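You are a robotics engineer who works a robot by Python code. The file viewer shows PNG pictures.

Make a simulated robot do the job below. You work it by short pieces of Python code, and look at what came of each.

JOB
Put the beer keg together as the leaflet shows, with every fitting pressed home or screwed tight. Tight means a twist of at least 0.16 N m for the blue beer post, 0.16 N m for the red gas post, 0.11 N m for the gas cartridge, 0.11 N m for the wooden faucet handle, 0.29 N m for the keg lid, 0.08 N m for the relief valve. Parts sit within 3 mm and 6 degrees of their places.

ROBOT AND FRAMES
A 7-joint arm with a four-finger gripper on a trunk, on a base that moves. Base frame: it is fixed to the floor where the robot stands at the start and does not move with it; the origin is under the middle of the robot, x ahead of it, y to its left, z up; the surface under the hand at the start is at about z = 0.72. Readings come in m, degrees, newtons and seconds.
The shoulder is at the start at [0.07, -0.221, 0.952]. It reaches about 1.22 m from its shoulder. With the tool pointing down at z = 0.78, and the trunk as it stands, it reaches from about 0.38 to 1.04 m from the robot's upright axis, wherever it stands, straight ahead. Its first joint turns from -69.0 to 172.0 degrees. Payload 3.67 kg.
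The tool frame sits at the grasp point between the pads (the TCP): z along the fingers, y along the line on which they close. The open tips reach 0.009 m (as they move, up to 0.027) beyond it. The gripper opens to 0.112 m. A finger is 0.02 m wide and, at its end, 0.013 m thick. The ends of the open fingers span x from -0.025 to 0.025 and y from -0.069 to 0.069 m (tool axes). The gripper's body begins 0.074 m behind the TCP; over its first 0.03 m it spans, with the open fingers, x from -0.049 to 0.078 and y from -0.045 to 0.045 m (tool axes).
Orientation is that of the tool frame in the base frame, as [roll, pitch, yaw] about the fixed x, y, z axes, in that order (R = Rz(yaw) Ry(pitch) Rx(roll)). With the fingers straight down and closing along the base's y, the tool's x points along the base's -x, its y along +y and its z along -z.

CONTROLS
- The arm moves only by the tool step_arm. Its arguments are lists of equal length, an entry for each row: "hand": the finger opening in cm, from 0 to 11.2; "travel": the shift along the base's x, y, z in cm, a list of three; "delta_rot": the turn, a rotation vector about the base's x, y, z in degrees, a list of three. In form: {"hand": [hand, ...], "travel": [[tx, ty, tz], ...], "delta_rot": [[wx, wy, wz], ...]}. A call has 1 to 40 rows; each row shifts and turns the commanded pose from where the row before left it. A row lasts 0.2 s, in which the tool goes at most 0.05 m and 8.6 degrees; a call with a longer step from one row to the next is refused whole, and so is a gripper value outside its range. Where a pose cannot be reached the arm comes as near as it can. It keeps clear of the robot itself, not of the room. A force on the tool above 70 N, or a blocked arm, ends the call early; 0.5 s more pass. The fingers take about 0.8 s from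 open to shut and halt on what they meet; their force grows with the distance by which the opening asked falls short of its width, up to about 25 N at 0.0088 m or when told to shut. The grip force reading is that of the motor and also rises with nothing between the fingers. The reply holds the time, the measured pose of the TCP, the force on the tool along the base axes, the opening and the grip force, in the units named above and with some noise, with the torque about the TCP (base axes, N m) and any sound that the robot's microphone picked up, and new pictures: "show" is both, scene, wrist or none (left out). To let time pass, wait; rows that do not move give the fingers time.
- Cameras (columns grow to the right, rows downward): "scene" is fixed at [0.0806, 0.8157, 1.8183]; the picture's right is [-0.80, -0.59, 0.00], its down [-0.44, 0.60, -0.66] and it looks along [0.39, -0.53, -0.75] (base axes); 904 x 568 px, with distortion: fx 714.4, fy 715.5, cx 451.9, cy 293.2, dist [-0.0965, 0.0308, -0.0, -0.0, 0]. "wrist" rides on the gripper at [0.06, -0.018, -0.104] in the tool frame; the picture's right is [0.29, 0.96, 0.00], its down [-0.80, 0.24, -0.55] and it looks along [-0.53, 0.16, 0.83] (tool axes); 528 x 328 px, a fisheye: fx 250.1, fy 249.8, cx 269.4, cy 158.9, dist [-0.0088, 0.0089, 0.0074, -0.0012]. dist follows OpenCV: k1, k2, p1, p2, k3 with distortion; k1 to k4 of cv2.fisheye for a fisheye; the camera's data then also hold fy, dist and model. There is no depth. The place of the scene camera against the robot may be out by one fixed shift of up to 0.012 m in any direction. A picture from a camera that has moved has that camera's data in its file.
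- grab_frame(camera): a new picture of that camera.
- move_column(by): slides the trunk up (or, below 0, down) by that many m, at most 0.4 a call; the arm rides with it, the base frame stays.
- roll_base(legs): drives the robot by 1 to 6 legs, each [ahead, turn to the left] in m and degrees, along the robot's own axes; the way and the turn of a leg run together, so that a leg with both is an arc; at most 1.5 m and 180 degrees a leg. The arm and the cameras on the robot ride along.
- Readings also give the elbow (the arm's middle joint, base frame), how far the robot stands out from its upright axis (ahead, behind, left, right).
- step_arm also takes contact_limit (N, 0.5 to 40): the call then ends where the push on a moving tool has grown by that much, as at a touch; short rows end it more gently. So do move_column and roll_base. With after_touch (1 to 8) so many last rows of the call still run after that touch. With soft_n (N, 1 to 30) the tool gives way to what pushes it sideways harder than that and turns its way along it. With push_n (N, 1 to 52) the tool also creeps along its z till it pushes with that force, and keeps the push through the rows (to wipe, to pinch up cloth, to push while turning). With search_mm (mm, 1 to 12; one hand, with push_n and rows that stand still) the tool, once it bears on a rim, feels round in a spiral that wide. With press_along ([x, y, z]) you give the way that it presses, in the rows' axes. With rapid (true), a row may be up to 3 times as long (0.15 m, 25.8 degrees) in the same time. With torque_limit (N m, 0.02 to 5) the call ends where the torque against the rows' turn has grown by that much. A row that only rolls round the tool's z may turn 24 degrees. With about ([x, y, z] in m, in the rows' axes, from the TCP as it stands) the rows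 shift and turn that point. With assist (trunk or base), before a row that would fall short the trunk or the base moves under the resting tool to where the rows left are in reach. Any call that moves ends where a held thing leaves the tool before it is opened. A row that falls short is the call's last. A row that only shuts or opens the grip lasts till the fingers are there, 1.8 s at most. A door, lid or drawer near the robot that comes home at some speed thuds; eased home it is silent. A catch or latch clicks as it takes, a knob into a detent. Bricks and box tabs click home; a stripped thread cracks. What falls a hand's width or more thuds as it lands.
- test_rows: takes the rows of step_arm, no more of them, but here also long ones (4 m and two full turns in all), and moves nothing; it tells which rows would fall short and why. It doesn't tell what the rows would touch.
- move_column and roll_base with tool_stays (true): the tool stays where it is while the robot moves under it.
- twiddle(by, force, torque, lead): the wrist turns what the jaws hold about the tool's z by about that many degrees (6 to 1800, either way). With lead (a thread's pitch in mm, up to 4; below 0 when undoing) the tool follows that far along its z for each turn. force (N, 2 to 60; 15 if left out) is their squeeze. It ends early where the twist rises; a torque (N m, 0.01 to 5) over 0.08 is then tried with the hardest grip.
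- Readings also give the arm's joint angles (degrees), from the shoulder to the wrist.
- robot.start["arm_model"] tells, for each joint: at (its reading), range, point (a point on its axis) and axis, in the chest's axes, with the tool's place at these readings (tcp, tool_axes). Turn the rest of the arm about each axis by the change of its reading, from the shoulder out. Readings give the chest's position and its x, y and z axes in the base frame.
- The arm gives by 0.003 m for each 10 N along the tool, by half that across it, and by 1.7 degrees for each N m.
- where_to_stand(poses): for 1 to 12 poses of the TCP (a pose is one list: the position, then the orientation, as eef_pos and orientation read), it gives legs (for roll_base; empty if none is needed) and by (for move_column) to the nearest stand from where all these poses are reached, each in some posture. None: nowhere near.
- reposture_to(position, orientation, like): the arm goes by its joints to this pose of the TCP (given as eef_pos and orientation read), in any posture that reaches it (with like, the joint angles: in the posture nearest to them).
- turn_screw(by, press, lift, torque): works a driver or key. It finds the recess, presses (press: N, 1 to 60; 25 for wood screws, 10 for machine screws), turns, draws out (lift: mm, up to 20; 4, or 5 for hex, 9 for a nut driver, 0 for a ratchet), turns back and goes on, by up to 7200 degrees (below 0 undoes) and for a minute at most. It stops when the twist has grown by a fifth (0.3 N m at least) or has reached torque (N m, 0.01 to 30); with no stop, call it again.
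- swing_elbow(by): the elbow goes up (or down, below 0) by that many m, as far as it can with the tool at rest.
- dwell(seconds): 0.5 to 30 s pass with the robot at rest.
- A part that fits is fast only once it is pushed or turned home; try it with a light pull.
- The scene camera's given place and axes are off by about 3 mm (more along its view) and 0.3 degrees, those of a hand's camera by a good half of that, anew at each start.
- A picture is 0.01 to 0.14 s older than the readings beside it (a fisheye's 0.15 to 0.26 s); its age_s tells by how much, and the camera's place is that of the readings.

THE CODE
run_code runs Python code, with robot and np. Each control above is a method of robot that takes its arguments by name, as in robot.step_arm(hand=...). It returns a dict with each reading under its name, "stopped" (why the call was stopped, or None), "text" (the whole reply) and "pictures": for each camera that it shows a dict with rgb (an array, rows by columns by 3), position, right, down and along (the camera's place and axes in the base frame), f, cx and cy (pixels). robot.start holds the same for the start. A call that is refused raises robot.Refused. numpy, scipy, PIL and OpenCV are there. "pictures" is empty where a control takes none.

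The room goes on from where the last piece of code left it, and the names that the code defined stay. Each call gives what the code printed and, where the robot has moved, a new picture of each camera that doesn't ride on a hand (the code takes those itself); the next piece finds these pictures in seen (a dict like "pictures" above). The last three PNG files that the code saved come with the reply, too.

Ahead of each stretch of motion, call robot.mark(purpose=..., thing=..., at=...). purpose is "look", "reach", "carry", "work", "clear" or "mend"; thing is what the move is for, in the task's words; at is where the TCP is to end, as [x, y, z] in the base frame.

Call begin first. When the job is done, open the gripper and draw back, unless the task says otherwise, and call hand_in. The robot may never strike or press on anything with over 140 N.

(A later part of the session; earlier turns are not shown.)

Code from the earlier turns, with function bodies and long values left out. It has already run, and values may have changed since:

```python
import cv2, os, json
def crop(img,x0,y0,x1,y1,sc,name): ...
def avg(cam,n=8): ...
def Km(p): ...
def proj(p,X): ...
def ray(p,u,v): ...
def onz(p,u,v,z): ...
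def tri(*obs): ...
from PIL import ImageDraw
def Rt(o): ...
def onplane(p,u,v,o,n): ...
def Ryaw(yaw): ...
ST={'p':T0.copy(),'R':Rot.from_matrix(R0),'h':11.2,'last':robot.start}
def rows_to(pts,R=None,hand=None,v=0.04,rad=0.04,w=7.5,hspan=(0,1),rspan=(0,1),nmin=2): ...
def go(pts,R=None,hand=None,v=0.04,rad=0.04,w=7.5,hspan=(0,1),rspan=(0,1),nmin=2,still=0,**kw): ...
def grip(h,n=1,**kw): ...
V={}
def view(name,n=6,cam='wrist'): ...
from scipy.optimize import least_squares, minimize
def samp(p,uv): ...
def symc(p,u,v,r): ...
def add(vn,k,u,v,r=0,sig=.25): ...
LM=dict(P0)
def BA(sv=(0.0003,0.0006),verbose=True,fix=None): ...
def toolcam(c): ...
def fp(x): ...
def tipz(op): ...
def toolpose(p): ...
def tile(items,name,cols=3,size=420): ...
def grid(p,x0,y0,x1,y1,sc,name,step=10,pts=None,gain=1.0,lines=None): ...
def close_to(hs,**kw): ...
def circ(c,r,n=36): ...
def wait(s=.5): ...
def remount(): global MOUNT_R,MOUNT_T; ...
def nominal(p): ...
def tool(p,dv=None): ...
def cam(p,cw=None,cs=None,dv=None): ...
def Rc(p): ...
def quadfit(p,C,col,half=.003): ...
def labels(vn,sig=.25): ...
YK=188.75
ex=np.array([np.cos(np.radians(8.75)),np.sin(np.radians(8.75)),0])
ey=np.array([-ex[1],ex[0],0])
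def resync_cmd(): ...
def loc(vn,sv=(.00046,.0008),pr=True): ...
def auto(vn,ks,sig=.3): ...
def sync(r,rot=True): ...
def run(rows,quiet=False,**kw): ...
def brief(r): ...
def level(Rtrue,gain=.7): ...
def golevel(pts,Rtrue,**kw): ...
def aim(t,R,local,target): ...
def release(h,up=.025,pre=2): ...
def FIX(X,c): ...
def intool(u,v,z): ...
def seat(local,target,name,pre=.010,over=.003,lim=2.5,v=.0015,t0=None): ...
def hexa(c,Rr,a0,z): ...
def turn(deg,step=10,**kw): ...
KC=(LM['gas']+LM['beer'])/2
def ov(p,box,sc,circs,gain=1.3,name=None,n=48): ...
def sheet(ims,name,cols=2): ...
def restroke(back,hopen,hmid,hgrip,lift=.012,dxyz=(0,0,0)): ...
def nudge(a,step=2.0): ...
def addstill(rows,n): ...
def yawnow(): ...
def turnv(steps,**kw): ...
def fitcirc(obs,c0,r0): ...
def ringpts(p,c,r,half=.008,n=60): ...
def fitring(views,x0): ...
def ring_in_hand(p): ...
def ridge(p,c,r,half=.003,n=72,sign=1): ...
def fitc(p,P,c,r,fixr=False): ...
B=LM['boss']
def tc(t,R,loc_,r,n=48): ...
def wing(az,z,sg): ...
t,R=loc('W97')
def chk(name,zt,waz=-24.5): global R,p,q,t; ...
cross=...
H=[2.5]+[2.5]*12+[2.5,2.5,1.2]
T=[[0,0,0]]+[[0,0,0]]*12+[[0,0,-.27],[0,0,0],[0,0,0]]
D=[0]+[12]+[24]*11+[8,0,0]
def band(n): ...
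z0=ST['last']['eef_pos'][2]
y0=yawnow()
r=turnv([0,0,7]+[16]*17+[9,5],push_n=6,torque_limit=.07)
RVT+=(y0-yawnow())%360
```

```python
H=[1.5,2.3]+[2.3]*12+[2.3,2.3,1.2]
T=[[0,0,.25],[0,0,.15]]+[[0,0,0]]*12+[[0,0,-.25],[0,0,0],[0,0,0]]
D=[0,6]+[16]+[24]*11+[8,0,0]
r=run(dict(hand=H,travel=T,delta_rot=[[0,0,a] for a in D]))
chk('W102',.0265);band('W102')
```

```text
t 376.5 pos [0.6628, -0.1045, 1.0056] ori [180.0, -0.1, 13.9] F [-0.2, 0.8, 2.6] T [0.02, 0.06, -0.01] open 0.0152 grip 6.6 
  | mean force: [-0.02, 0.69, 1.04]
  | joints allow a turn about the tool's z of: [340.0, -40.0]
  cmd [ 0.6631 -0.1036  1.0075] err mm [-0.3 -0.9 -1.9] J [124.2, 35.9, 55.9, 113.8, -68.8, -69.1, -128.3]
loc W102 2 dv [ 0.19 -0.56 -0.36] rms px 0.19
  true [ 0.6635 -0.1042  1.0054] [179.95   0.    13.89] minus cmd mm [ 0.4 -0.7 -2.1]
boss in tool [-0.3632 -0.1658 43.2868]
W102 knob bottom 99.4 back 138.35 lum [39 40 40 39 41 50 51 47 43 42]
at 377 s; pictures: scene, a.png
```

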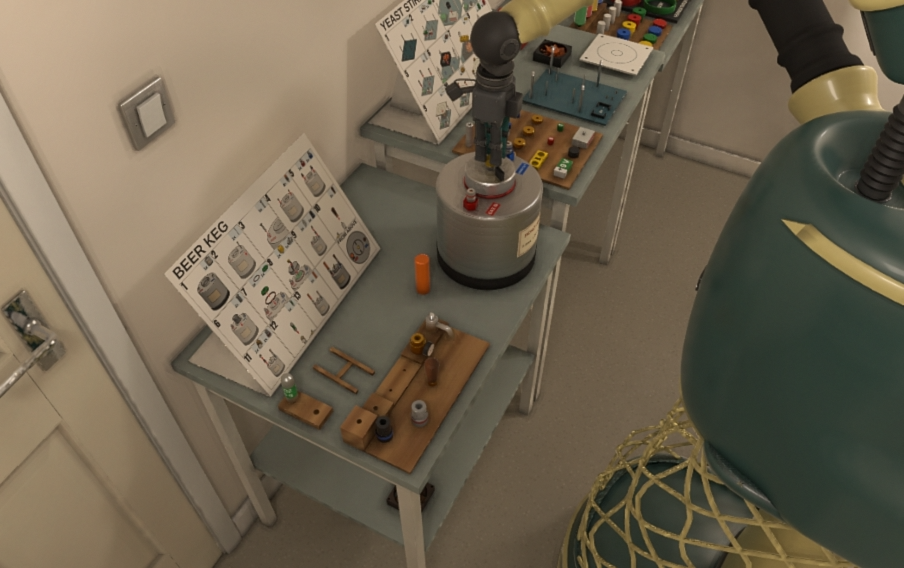

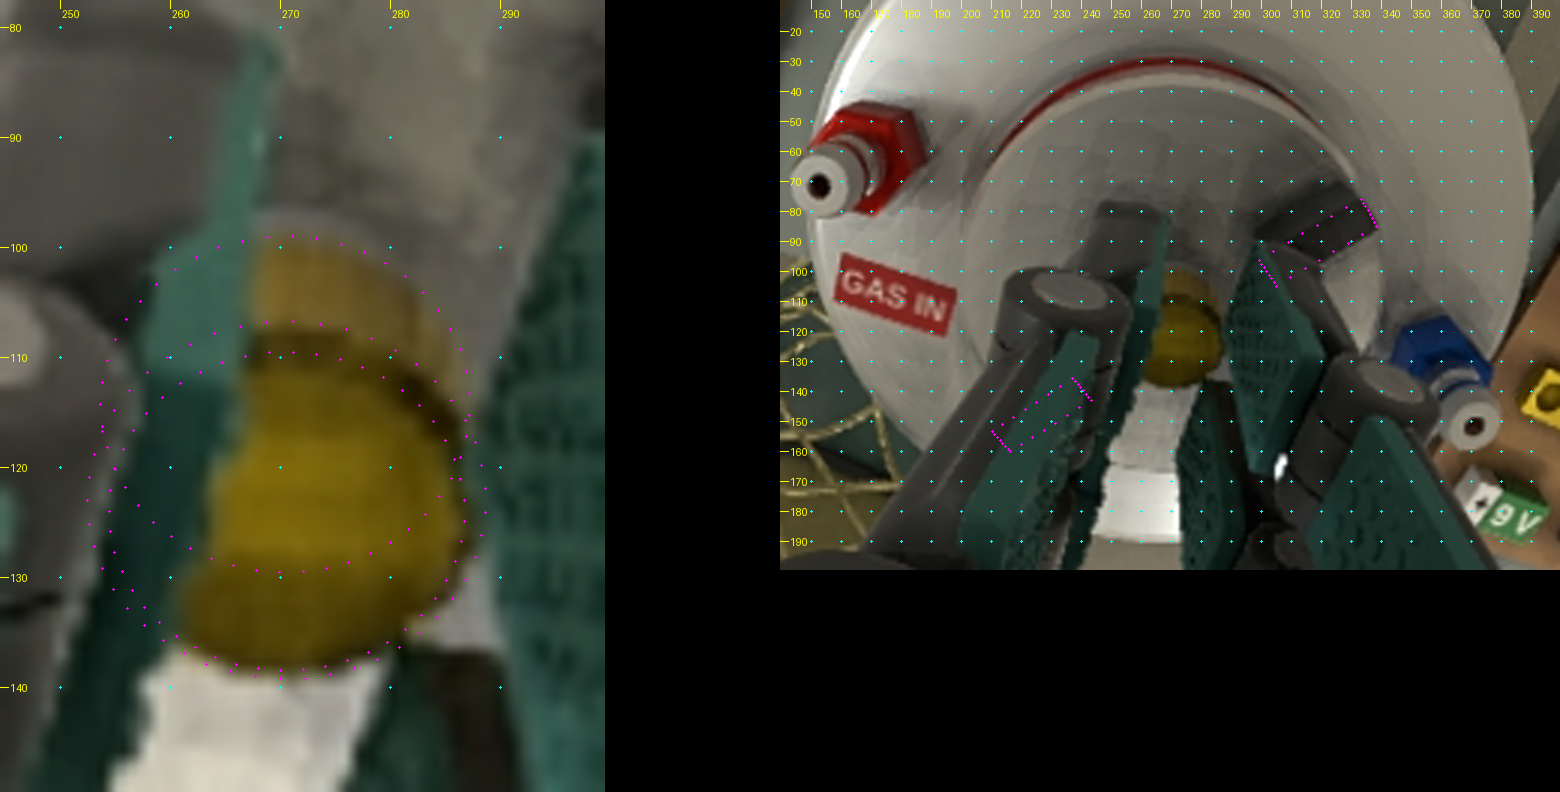

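```python
z0=ST['last']['eef_pos'][2];y0=yawnow()
r=turnv([0,7]+[16]*8+[11]*14+[5],push_n=6,torque_limit=.055)
RVT+=(y0-yawnow())%360
print('dz',r['eef_pos'][2]-z0,'total',RVT)
chk('W103',.0265);band('W103')
```

```text
t 382.0 pos [0.6626, -0.1036, 1.004] ori [179.9, -0.1, 80.1] F [-0.1, -0.3, 4.4] T [-0.01, 0.01, 0.02] open 0.0146 grip 5.3 
  | joints allow a turn about the tool's z of: [10.0, -340.0]
  cmd [ 0.6631 -0.1036  1.004 ] err mm [-0.5 -0.   0. ] J [151.6, -11.5, 5.4, 113.8, 12.6, -37.1, 100.2]
dz -0.0016000000000000458 total 764.9999999999999
no bluetop [273.7997 205.0289] [279.9675 191.6762]
  true [ 0.6627 -0.1035  1.004 ] [179.91  -0.11  80.05] minus cmd mm [-0.4  0.1  0. ]
boss in tool [-0.6714  0.4814 41.9223]
W103 knob bottom 99.94 back 138.35 lum [41 42 39 35 36 51 54 53 49 44]
at 382 s; pictures: scene, a.png
```

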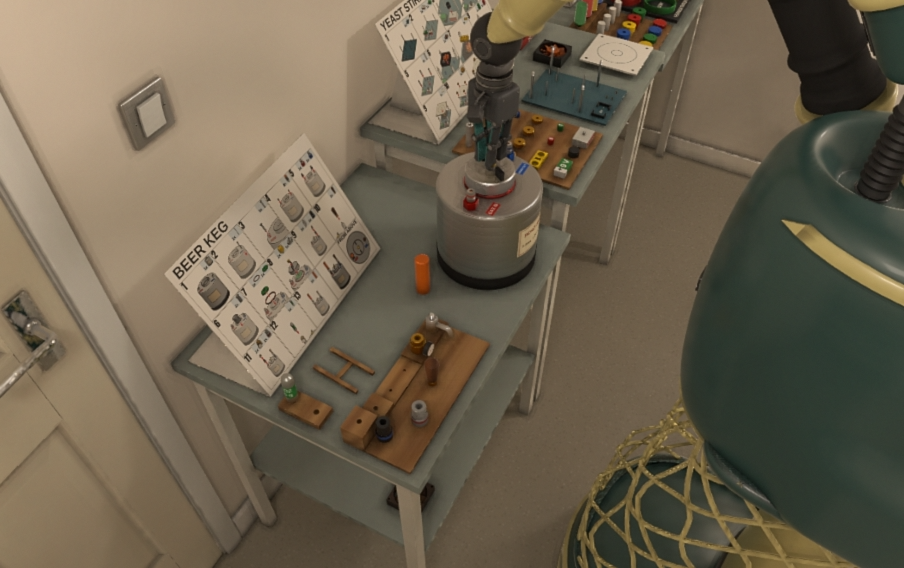

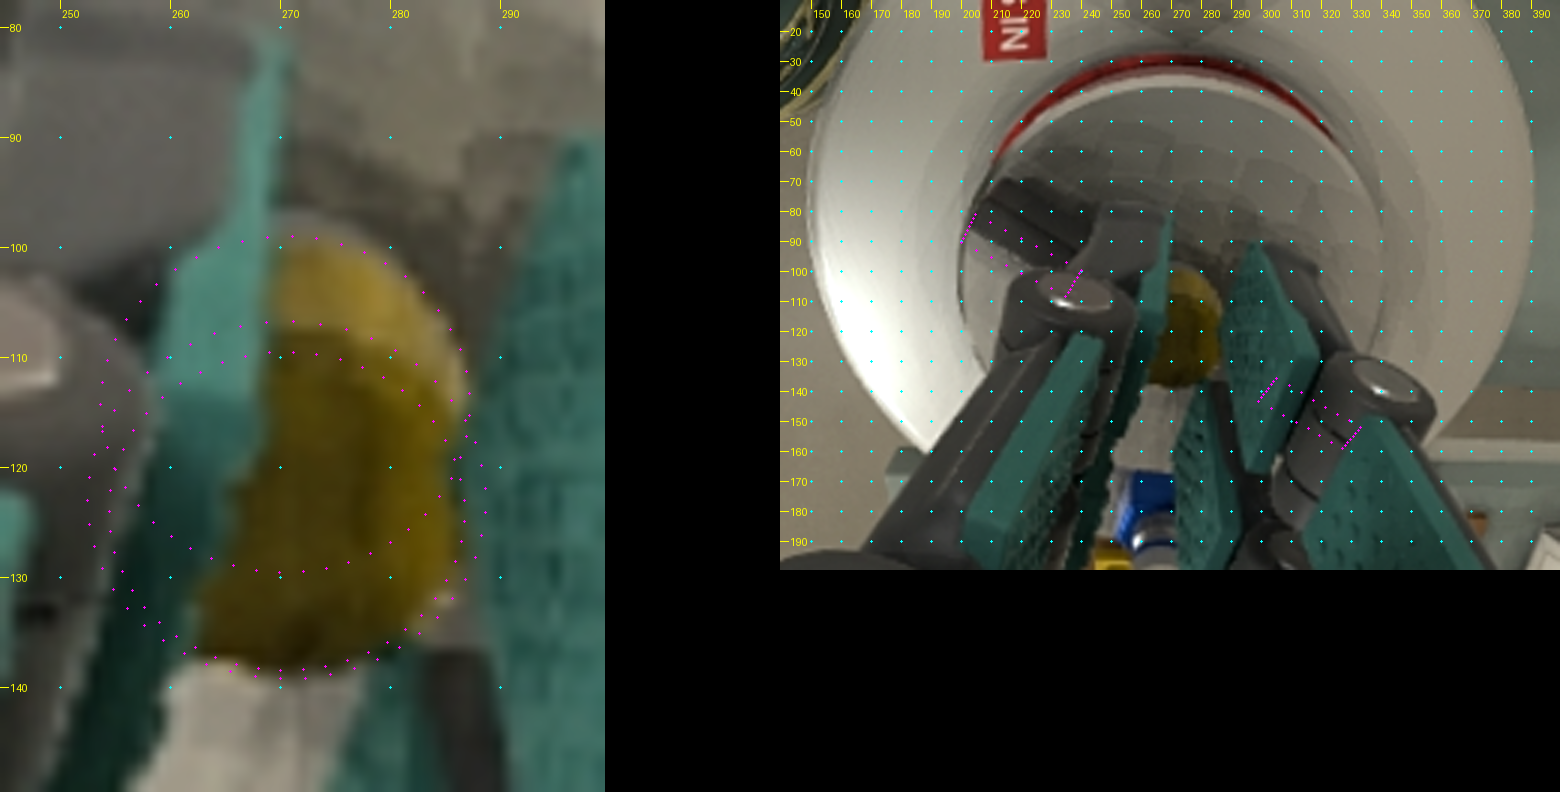

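```python
def relpose(a,b,masks,zs):
    # shift of the hand from view a to view b, by matching keg-top and lid-top pixels
    pa,pb=V[a],V[b];qa=cam(pa)
    ga=cv2.GaussianBlur(pa['rgb'].astype(np.float32),(0,0),1.0);gb=cv2.GaussianBlur(pb['rgb'].astype(np.float32),(0,0),1.0)
    from scipy.ndimage import map_coordinates
    X=np.concatenate(masks);ua=proj(qa,X)
    sm=lambda g,u:np.stack([map_coordinates(g[...,c],[u[:,1],u[:,0]],order=1) for c in range(3)],1)
    gm=np.zeros((328,528),np.uint8);cv2.fillPoly(gm,[np.array([(205,100),(238,70),(325,80),(365,130),(440,327),(100,327),(160,200)])],1)
    ok=(ua[:,0]>3)&(ua[:,0]<524)&(ua[:,1]>3)&(ua[:,1]<324);ok[ok]&=gm[ua[ok,1].astype(int),ua[ok,0].astype(int)]==0
    X=X[ok];A=sm(ga,ua[ok])
    f=lambda x:np.r_[((sm(gb,proj(cam(pb,dv=np.r_[x[:3]*1e-3,x[3:6]*1e-3]),X))*x[6]-A)/4).ravel(),x[3:6]/.3]
    s=least_squares(f,np.r_[np.zeros(6),1],loss='soft_l1',diff_step=None)
    return (tool(pb,np.r_[s.x[:3]*1e-3,s.x[3:6]*1e-3])[0]-tool(pa)[0])*1e3
M=[circ([KC[0],KC[1],.9187],r_,360) for r_ in np.arange(.100,.107,.001)]+[circ([KC[0],KC[1],.952],r_,240) for r_ in np.arange(.045,.052,.001)]
G=np.array([LM['G%d'%i] for i in range(4)]);c_=G.mean(0)
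M+=[np.array([c_+ex*a+ey*b for a in np.arange(-.011,.011,.001) for b in np.arange(-.021,.021,.001)])]
for a,b in(('W100','W102'),('W101','W103'),('W98','W101'),('W99','W100'),('W97','W100')): print(a,b,relpose(a,b,M,None))
```

```text
W100 W102 [ 0.0763  0.0008 -0.7044]
W101 W103 [-0.2928 -0.1272 -1.0547]
W98 W101 [-0.9028  0.2038 -1.1264]
W99 W100 [-0.2922  0.0989  3.6907]
W97 W100 [0.059  0.0352 0.8767]
at 382 s; pictures: none, as the robot has not moved
```

```python
H=[1.5,2.3]+[2.3]*12+[2.3,2.3,1.2]
T=[[0,0,.25],[0,0,.15]]+[[0,0,0]]*12+[[0,0,-.28],[0,0,0],[0,0,0]]
D=[0,6]+[16]+[24]*11+[8,0,0]
r=run(dict(hand=H,travel=T,delta_rot=[[0,0,a] for a in D]))
chk('W104',.0265);band('W104');print(relpose('W102','W104',M,None))
if 0.0135<r['opening']<0.0172 and t[2]>1.0030:
    z0=ST['last']['eef_pos'][2];y0=yawnow()
    r=turnv([0,6]+[11]*25+[5],push_n=7,torque_limit=.05)
    RVT+=(y0-yawnow())%360
    print('dz',r['eef_pos'][2]-z0,'total',RVT)
    chk('W105',.0265);band('W105')
```

```text
t 385.8 pos [0.6625, -0.1036, 1.0041] ori [179.7, 0.0, 14.1] F [0.3, 0.4, 2.6] T [0.02, -0.04, 0.02] open 0.0147 grip 5.5 
  | mean force: [0.27, 0.21, 1.14]
  | joints allow a turn about the tool's z of: [310.0, -40.0]
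  cmd [ 0.6631 -0.1036  1.0052] err mm [-0.6 -0.  -1.1] J [127.5, 33.9, 51.6, 113.8, -66.1, -65.8, -129.7]
loc W104 2 dv [ 0.63 -0.17  0.07] rms px 0.12
  true [ 0.6633 -0.1041  1.0045] [179.75   0.01  14.04] minus cmd mm [ 0.2 -0.5 -0.7]
boss in tool [-0.1798 -0.0898 42.4352]
W104 knob bottom 99.39 back 138.23 lum [40 42 41 39 39 51 52 46 39 38]
[-0.1357  0.3141 -0.4842]
t 387.5 pos [0.6619, -0.1037, 1.0069] ori [-180.0, 0.0, -21.8] F [-0.3, -0.6, 3.4] T [-0.01, 0.02, 0.02] open 0.0122 grip 1.2 STOP
  | joints allow a turn about the tool's z of: [260.0, -80.0]
  | stopped in row 7: the torque grew by the amount asked; the commanded pose is now the measured one
  cmd [ 0.6631 -0.1036  1.0069] err mm [-1.2 -0.1  0. ] J [132.2, 30.5, 45.3, 113.8, -61.4, -60.8, -96.9]
dz 0.0027999999999999137 total 800.0999999999999
loc W105 2 dv [ 0.06  0.04 -0.04] rms px 1.02
  true [ 0.6632 -0.1045  1.0058] [179.99   0.01 -21.86] minus cmd mm [ 0.  -0.9 -1.1]
boss in tool [-0.1137 -0.2241 43.7012]
W105 knob bottom 99.44 back 137.61 lum [42 42 42 40 41 52 52 47 43 43]
at 388 s; pictures: scene, a.png
```

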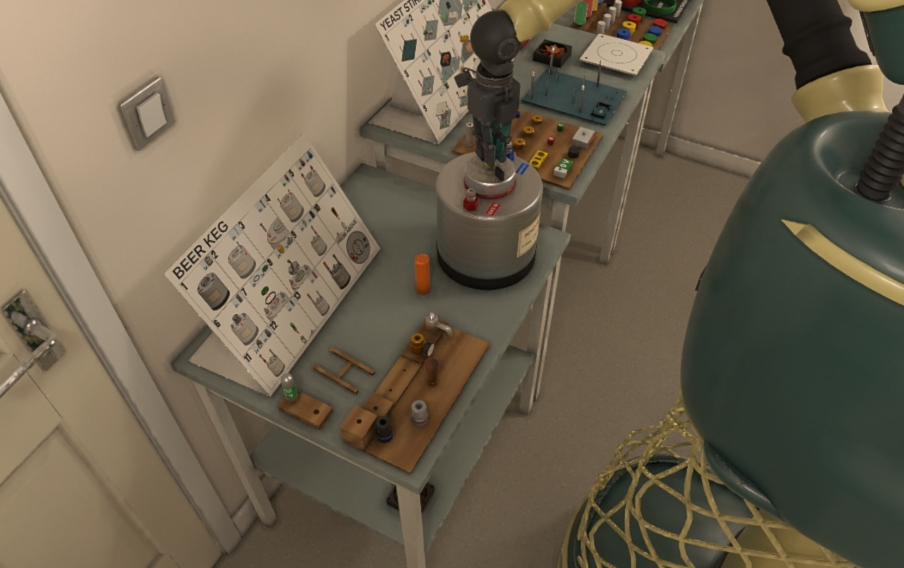

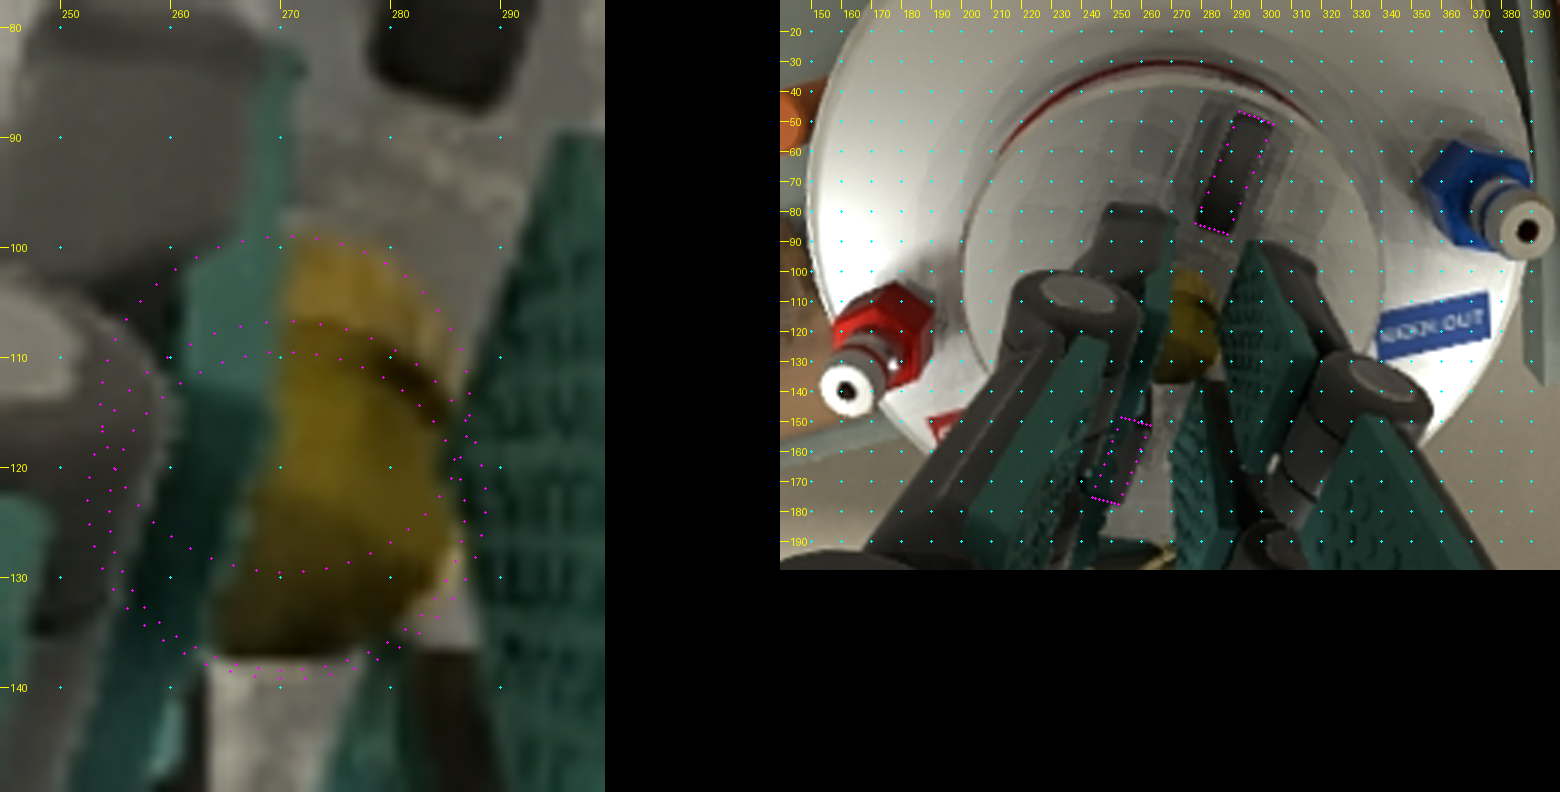

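```python
robot.mark(purpose='work',thing='relief valve',at=[float(B[0]),float(B[1]),0.997])
r=run(dict(hand=[2.0,2.7,2.7,2.7,2.7,2.7,2.7,1.1],travel=[[0,0,.1],[0,0,0],[0,0,-.25],[0,0,-.45],[0,0,-.25],[0,0,0],[0,0,0],[0,0,0]],delta_rot=[[0,0,a] for a in(0,2,3,1.5,0,0,0,0)]))
chk('W106',.019)
r=wait(.5);print(r['torque'],r['wrist_force'])
```

```text
t 390.2 pos [0.6631, -0.1041, 0.9952] ori [180.0, 0.0, -15.1] F [0.9, -1.7, 1.5] T [-0.04, -0.04, -0.03] open 0.0179 grip 14.6 
  | mean force: [0.17, -0.22, 0.26]
  | joints allow a turn about the tool's z of: [270.0, -70.0]
  cmd [ 0.6631 -0.1036  0.9984] err mm [-0.  -0.5 -3.2] J [130.7, 31.0, 46.1, 113.9, -63.1, -61.0, -102.5]
loc W106 2 dv [ 0.09 -0.12  0.33] rms px 0.1
  true [ 0.6636 -0.1046  0.9954] [180.     0.04 -15.16] minus cmd mm [ 0.5 -1.1 -3. ]
boss in tool [-0.5384 -0.2977 33.2985]
[-0.06, -0.06, -0.01] [0.6, -1.3, 0.4]
at 391 s; pictures: scene, a.png
```

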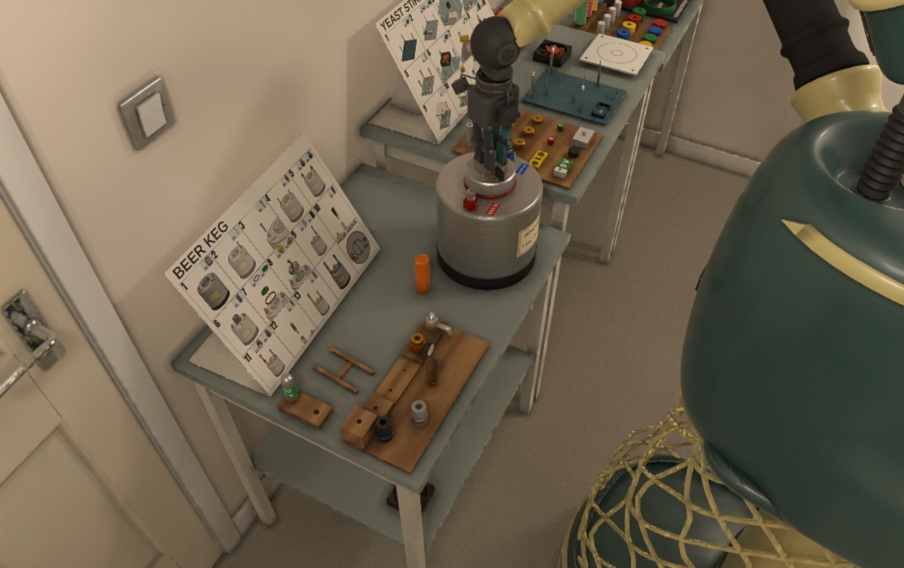

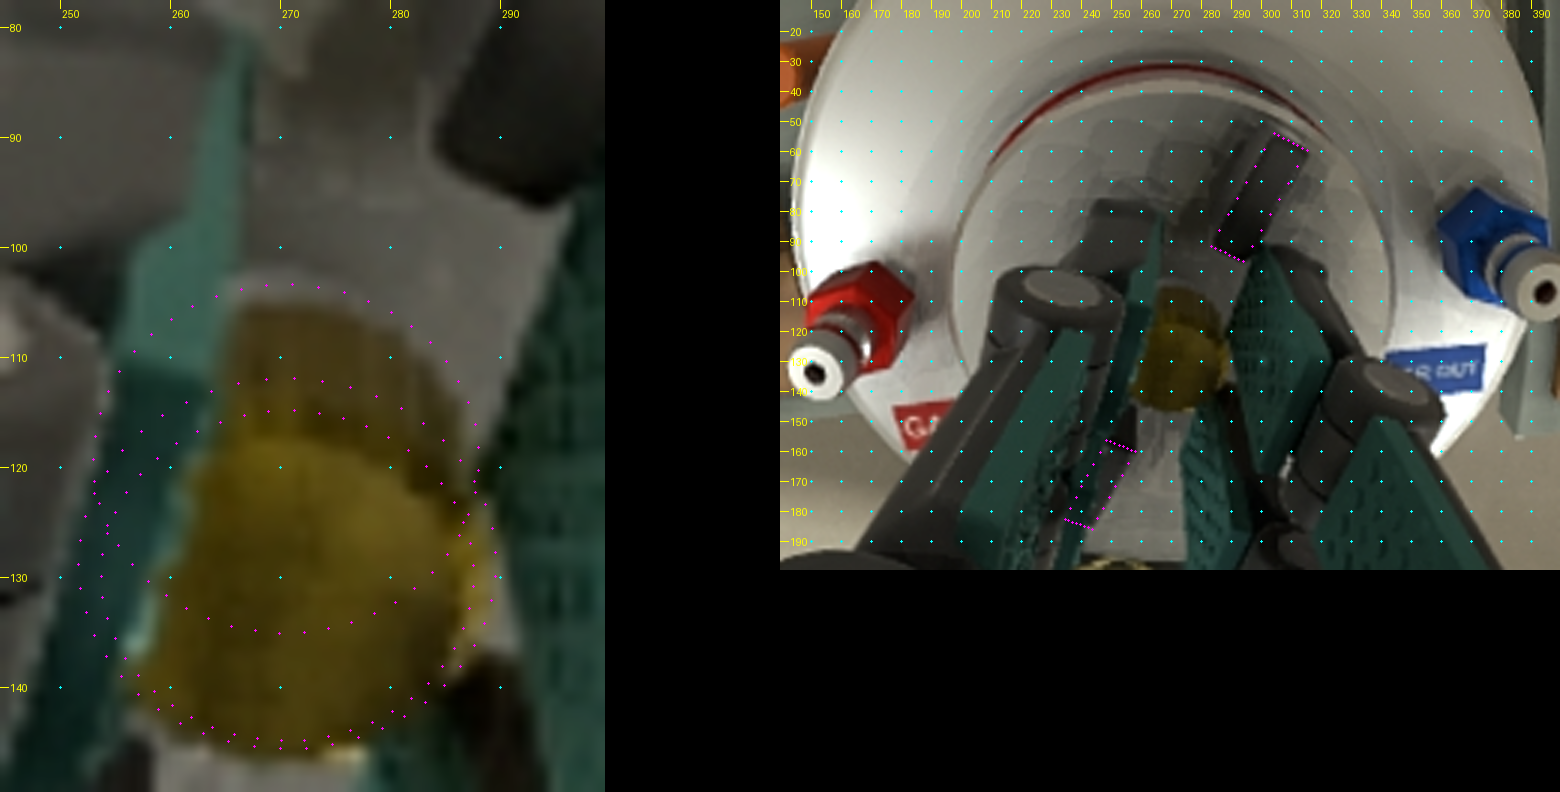

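```python
def tq(n=3):
    T=[ST['last']['torque'][2]]
    for i in range(n): T.append(run(dict(hand=[ST['h']],travel=[[0,0,0]],delta_rot=[[0,0,0]]),quiet=True)['torque'][2])
    print('  Tz',T,'mean',round(float(np.mean(T)),3));return float(np.mean(T))
for a in(4,4,4,4):
    nudge(a);m=tq(2)
    if m>.07: break
```

```text
yaw -18.9 T [-0.04, 0.06, 0.13] F [-2.5, 0.1, 0.7] open 0.0176  []
  Tz [0.13, 0.1, 0.13] mean 0.12
at 392 s; pictures: scene
```

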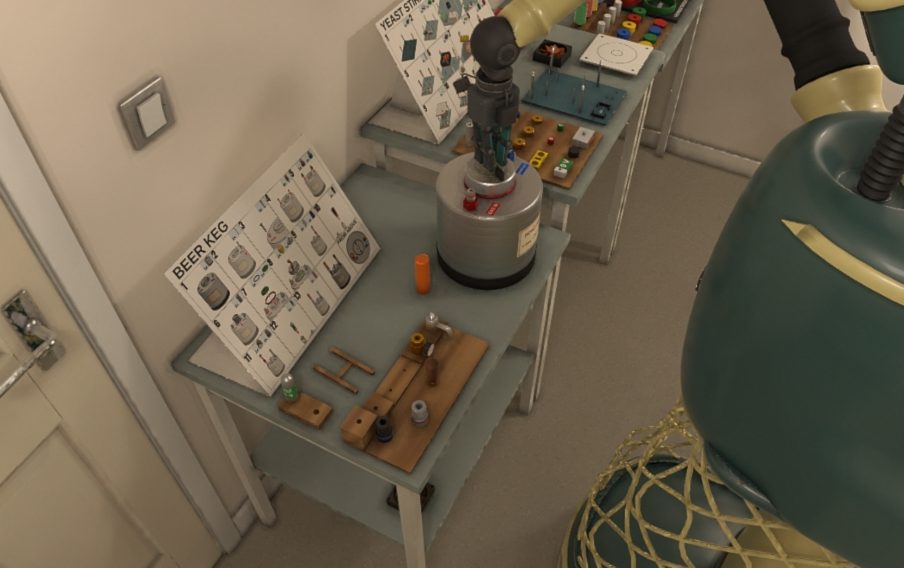

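```python
def best(X,n=8,fish=True):
    out=[]
    for k,p in V.items():
        if (p['model']=='fisheye')!=fish: continue
        try: q=cam(p)
        except Exception as e: continue
        uv=proj(q,X)[0];d=np.linalg.norm(np.array(X)-q['position'])
        if not(15<uv[0]<513 and 15<uv[1]<313): continue
        if 195<uv[0]<365 and uv[1]>95 or uv[1]>215: continue
        out.append((d,k,uv))
    out.sort(key=lambda a:a[0]);return out[:n]
def show(X,name,n=8,half=.035,cols=4,circs=None,only=None):
    ims=[]
    for d,k,uv in (best(X,n) if only is None else [(np.linalg.norm(np.array(X)-cam(V[k])['position']),k,proj(cam(V[k]),X)[0]) for k in only]):
        p=V[k];q=cam(p);r=int(half/d*q['f'])+2;sc=max(2,int(450/(2*r)))
        H,W=p['rgb'].shape[:2]
        L=None if circs is None else [proj(q,c) for c in circs]
        I=grid(p,max(0,int(uv[0])-r),max(0,int(uv[1])-r),min(W,int(uv[0])+r),min(H,int(uv[1])+r),sc,None,gain=1.5,lines=L)
        ImageDraw.Draw(I).text((30,30),k+' %.3f'%d,fill=(255,255,255));ims.append(I)
    sheet(ims,name,cols)
show(LM['black']-[0,0,.02],'a.png');show(LM['grey']-[0,0,.02],'b.png')
```

```text
at 392 s; pictures: a.png, b.png
```

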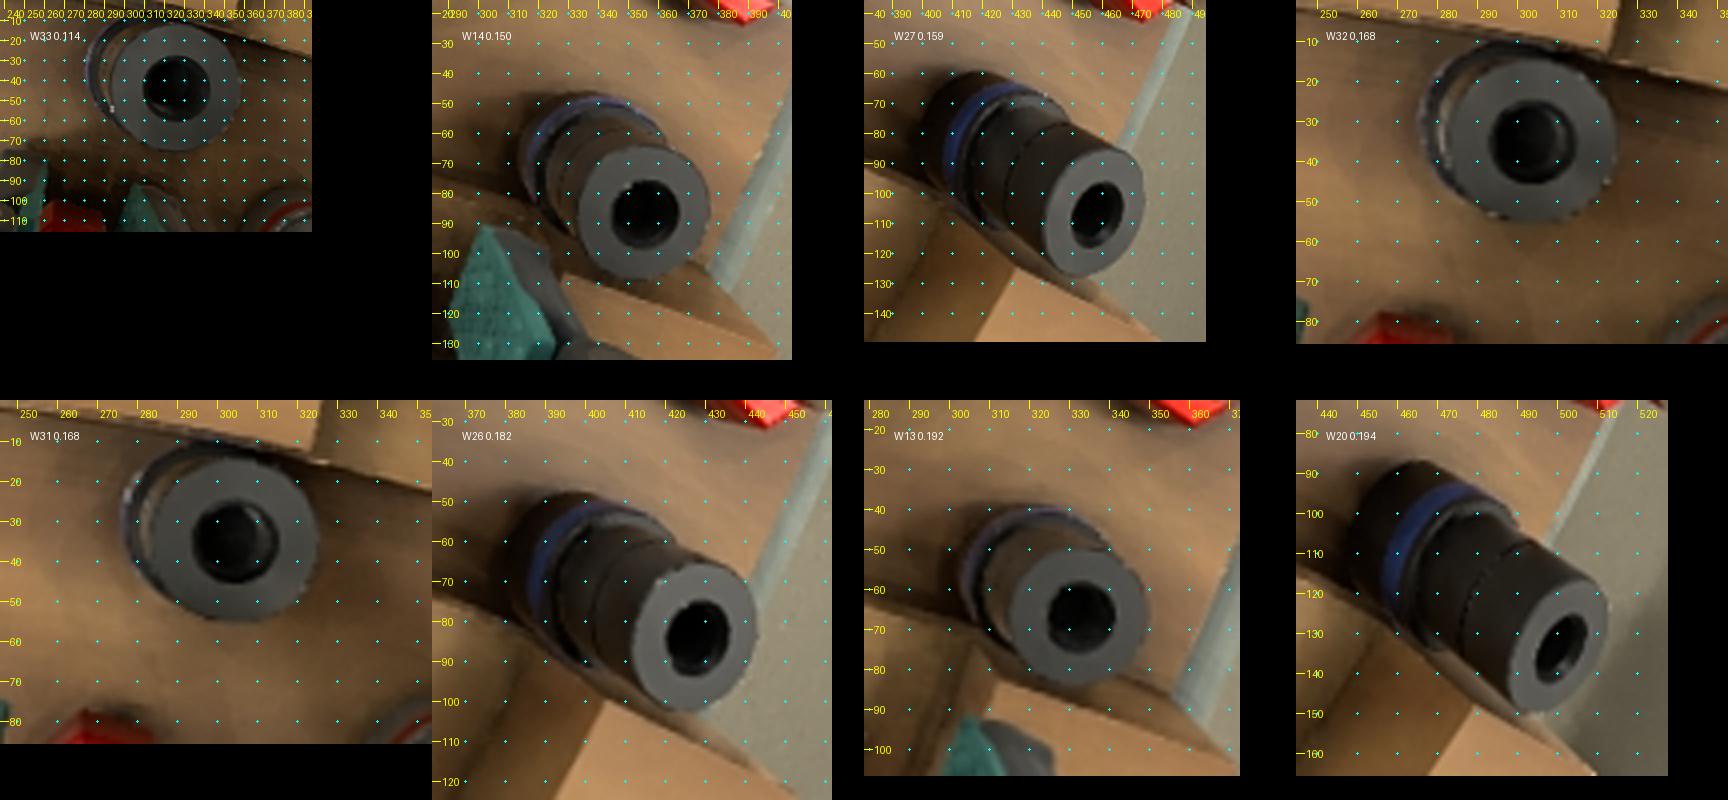

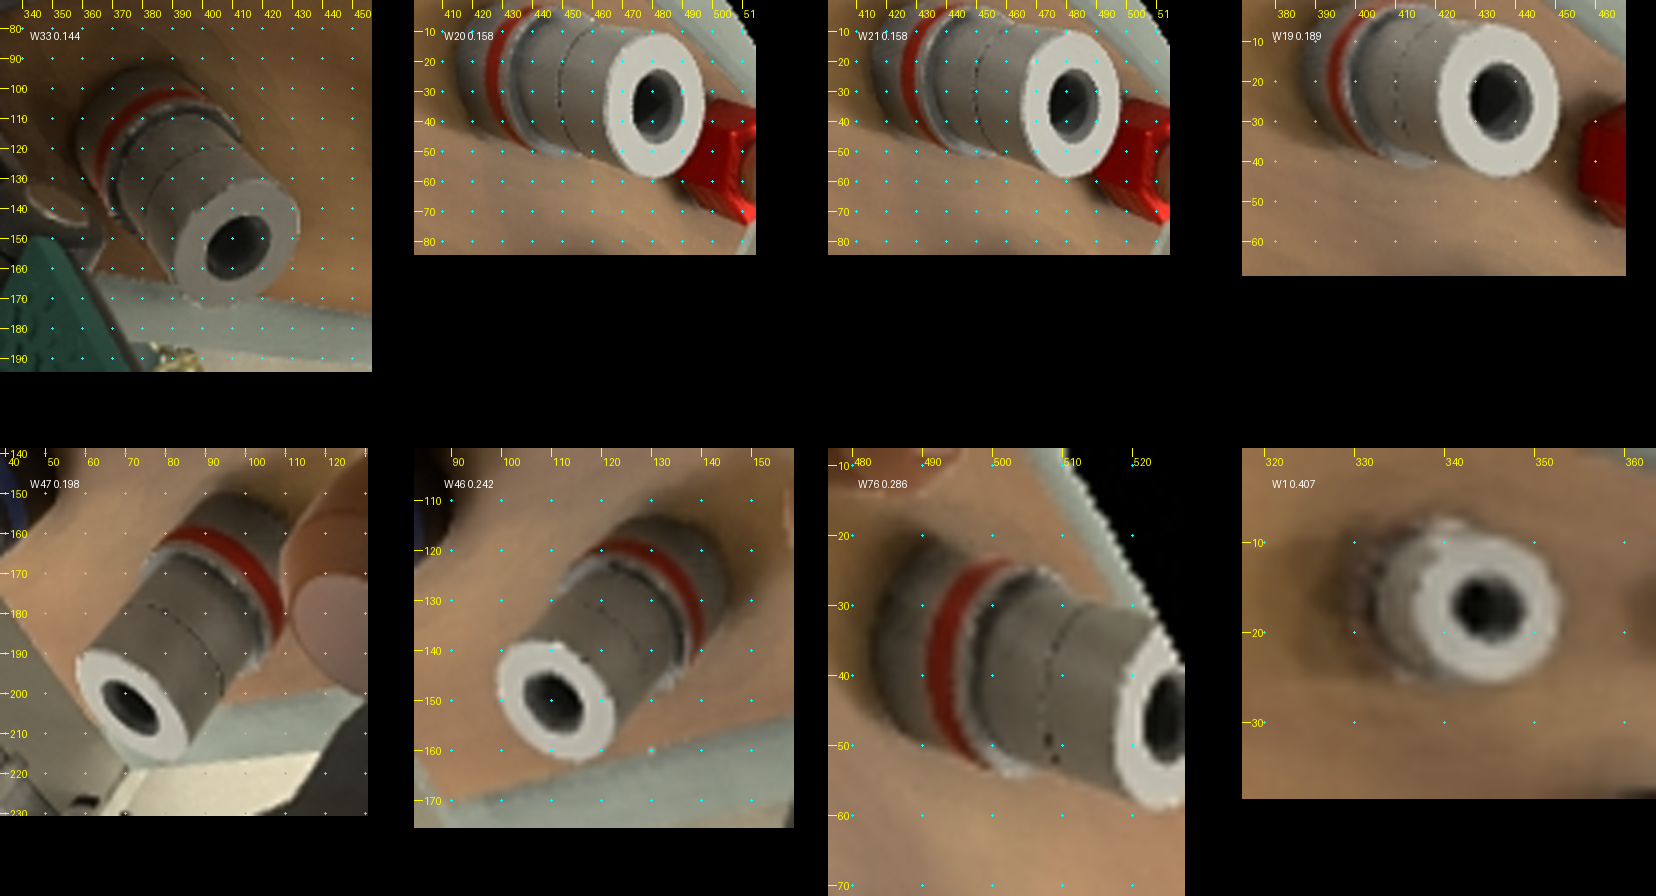

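```python
K=LM['black'];Gy=LM['grey']
prof=[(0.7716,.012),(0.7716,.0062),(0.757,.0122),(0.745,.0142),(0.727,.0142)]
show(K-[0,0,.02],'a.png',only=['W14','W27','W26','W20'],circs=[circ([K[0],K[1],z],r_) for z,r_ in prof],cols=4)
show(Gy-[0,0,.02],'c.png',only=['W33','W47','W46','W76'],circs=[circ([Gy[0],Gy[1],z],r_) for z,r_ in prof],cols=4)
ims=[grid(V['W13'],230,30,380,180,6,None,gain=1.3),grid(V['W26'],320,30,470,180,6,None,gain=1.3)]
sheet(ims,'b.png')
```

```text
at 392 s; pictures: a.png, c.png, b.png
```

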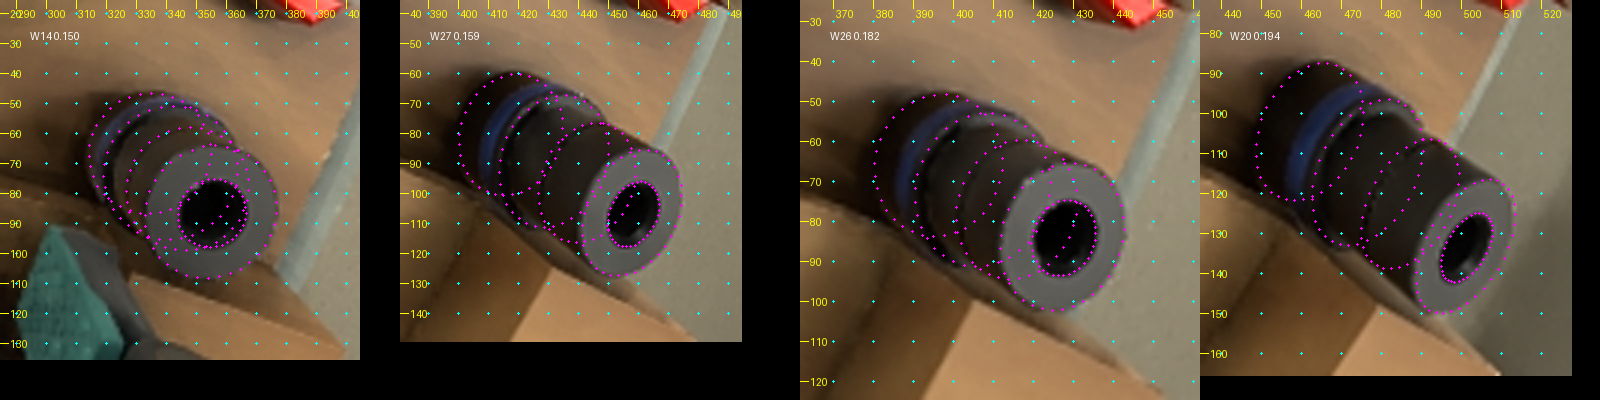

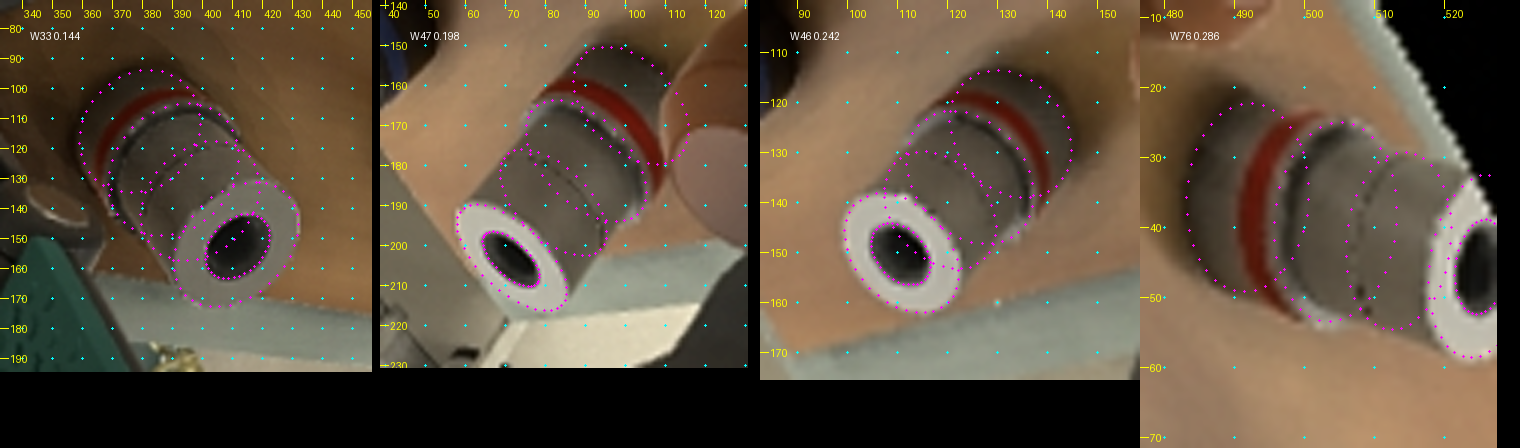

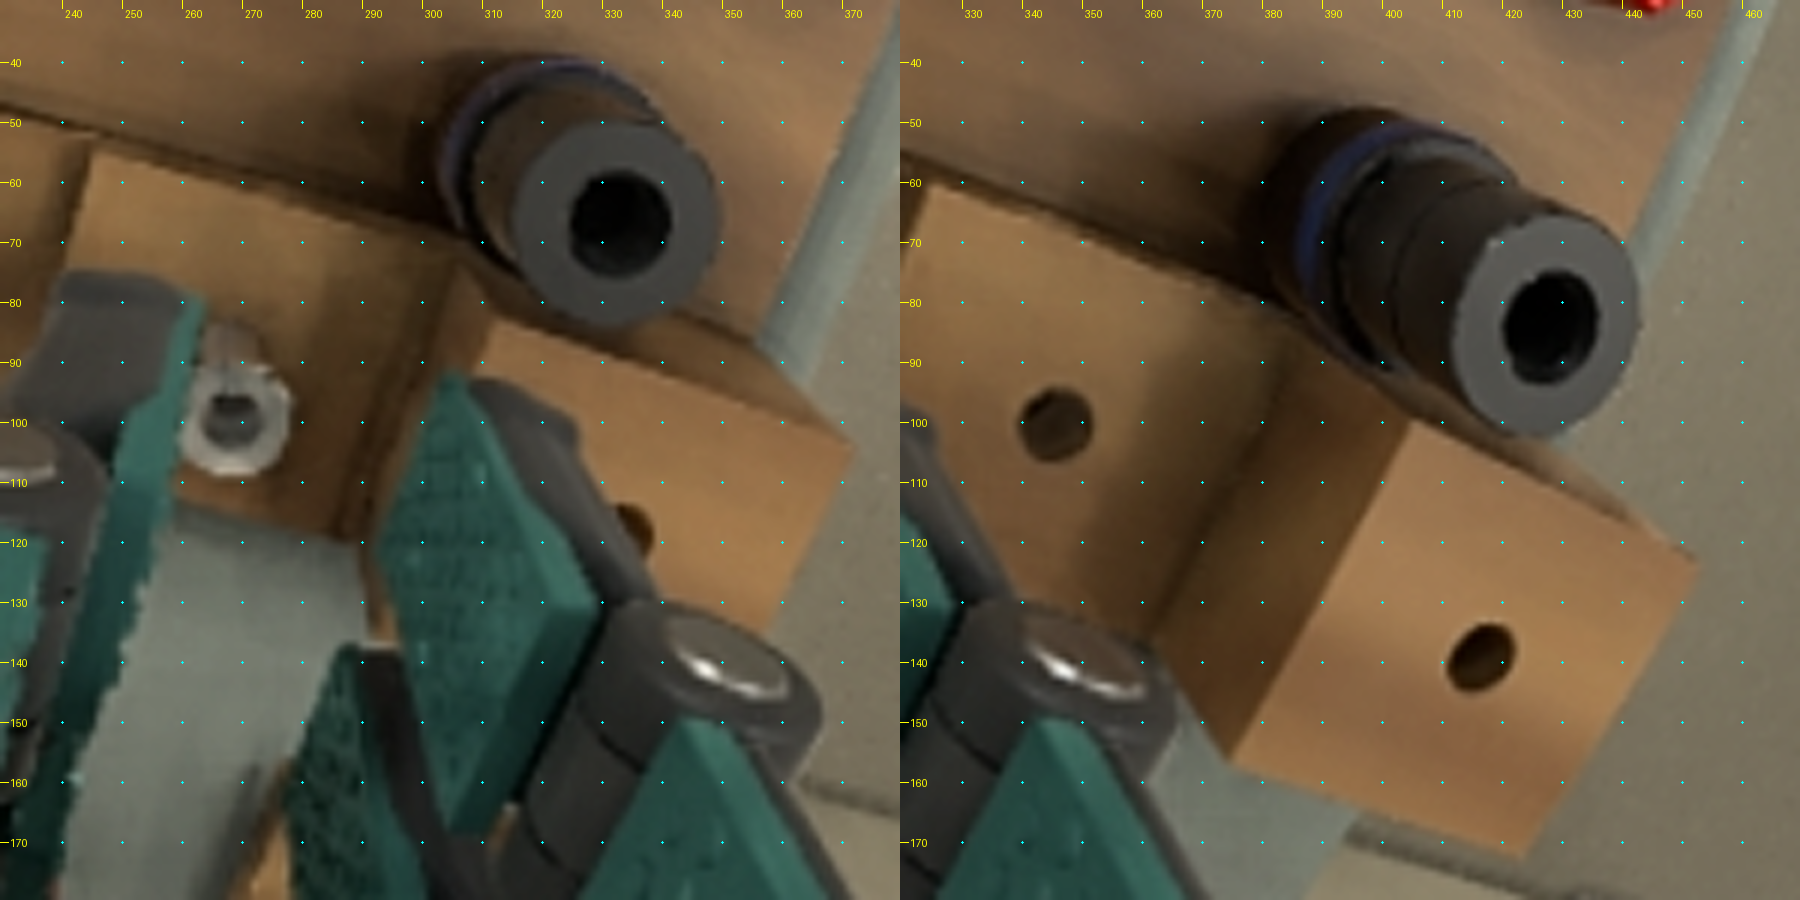

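```python
a,b=cam(V['W13']),cam(V['W26'])
c1,e=tri((a,311.7,82.6),(b,404.6,100));print(c1,e)
c2,e=tri((a,372.3,103.5),(b,452.7,123.7));print(c2,e)
zb=(c1[2]+c2[2])/2
C=[onz(b,u,v,zb) for u,v in[(404.6,100),(452.7,123.7),(423.5,172.5),(374.3,156.2)]]
for c in C: print(np.round([(c-K)@ex,(c-K)@ey,c[2]],4))
print(ex,ey)
from matplotlib.path import Path as MP
```

```text
[0.5651 0.3658 0.7693] [array([-0. ,  0.1]), array([ 0. , -0.1])]
[0.5571 0.4158 0.7675] [array([-0. ,  0.2]), array([ 0. , -0.2])]
[ 0.0161 -0.0084  0.7684]
[0.0156 0.0406 0.7684]
[0.0602 0.0418 0.7684]
[ 0.0598 -0.0084  0.7684]
[0.9884 0.1521 0.    ] [-0.1521  0.9884  0.    ]
Traceback (most recent call last):
  File "code135", line 8, in <module>
    from matplotlib.path import Path as MP
ModuleNotFoundError: No module named 'matplotlib'
at 392 s; pictures: none, as the robot has not moved
```

```python
ST['p']=np.array([0.6633,-0.1041,0.9953])
robot.mark(purpose='clear',thing='relief valve',at=[0.663,-0.104,1.03])
r=run(dict(hand=[2.3,2.7,2.7,2.7],travel=[[0,0,0],[0,0,.15],[0,0,.7],[0,0,1.3]],delta_rot=[[0,0,0]]*4),quiet=True)
hv=K-0.014*ex+[0,0,.052]
robot.mark(purpose='reach',thing='black disconnect',at=[float(hv[0]),float(hv[1]),0.781])
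p0=ST['p'].copy()
rows=rows_to([p0+[0,0,.03],[0.61,0.08,1.045],[hv[0]+.005,hv[1]-.02,0.93],hv],R=[0,0,YK-yawnow()],hand=3.4,v=.045,rad=[.03,.12,.07],w=8.3,rspan=(.04,.92))
print(len(rows['hand']),robot.test_rows(**rows)['text'][:300])
r=run(addstill(rows,2));print(r['elbow'])
p=view('W107');auto('W107',{'black':.010,'grey':.010});t,R=loc('W107');q=cam(p)
print('black in tool',R.T@(K-t)*1e3)
grid(p,120,10,420,240,5,'a.png',gain=1.4,lines=[proj(q,circ([K[0],K[1],z],r_)) for z,r_ in prof[:2]],pts=proj(q,C+[LM['grey']]))
```

```text
24 every row is in reach
t 400.3 pos [0.5351, 0.3706, 0.8239] ori [-179.8, 0.0, -171.2] F [0.8, -0.2, 0.3] T [0.01, 0.03, 0.02] open 0.0331 grip 0.1 
  | mean force: [0.02, -0.2, 0.28]
  | joints allow a turn about the tool's z of: [50.0, -260.0]
  cmd [0.5341 0.3703 0.8236] err mm [1.  0.3 0.3] J [112.3, -18.9, 57.5, 89.8, -63.2, -53.3, 84.4]
[0.5233, -0.0232, 1.3174]
loc W107 2 dv [-0.76  0.78 -0.07] rms px 0.16
  true [0.5335 0.3716 0.8236] [-179.85   -0.04 -171.23] minus cmd mm [-0.7  1.3 -0.1]
black in tool [-14.4888  -1.2977  51.9193]
at 400 s; pictures: scene, a.png
```

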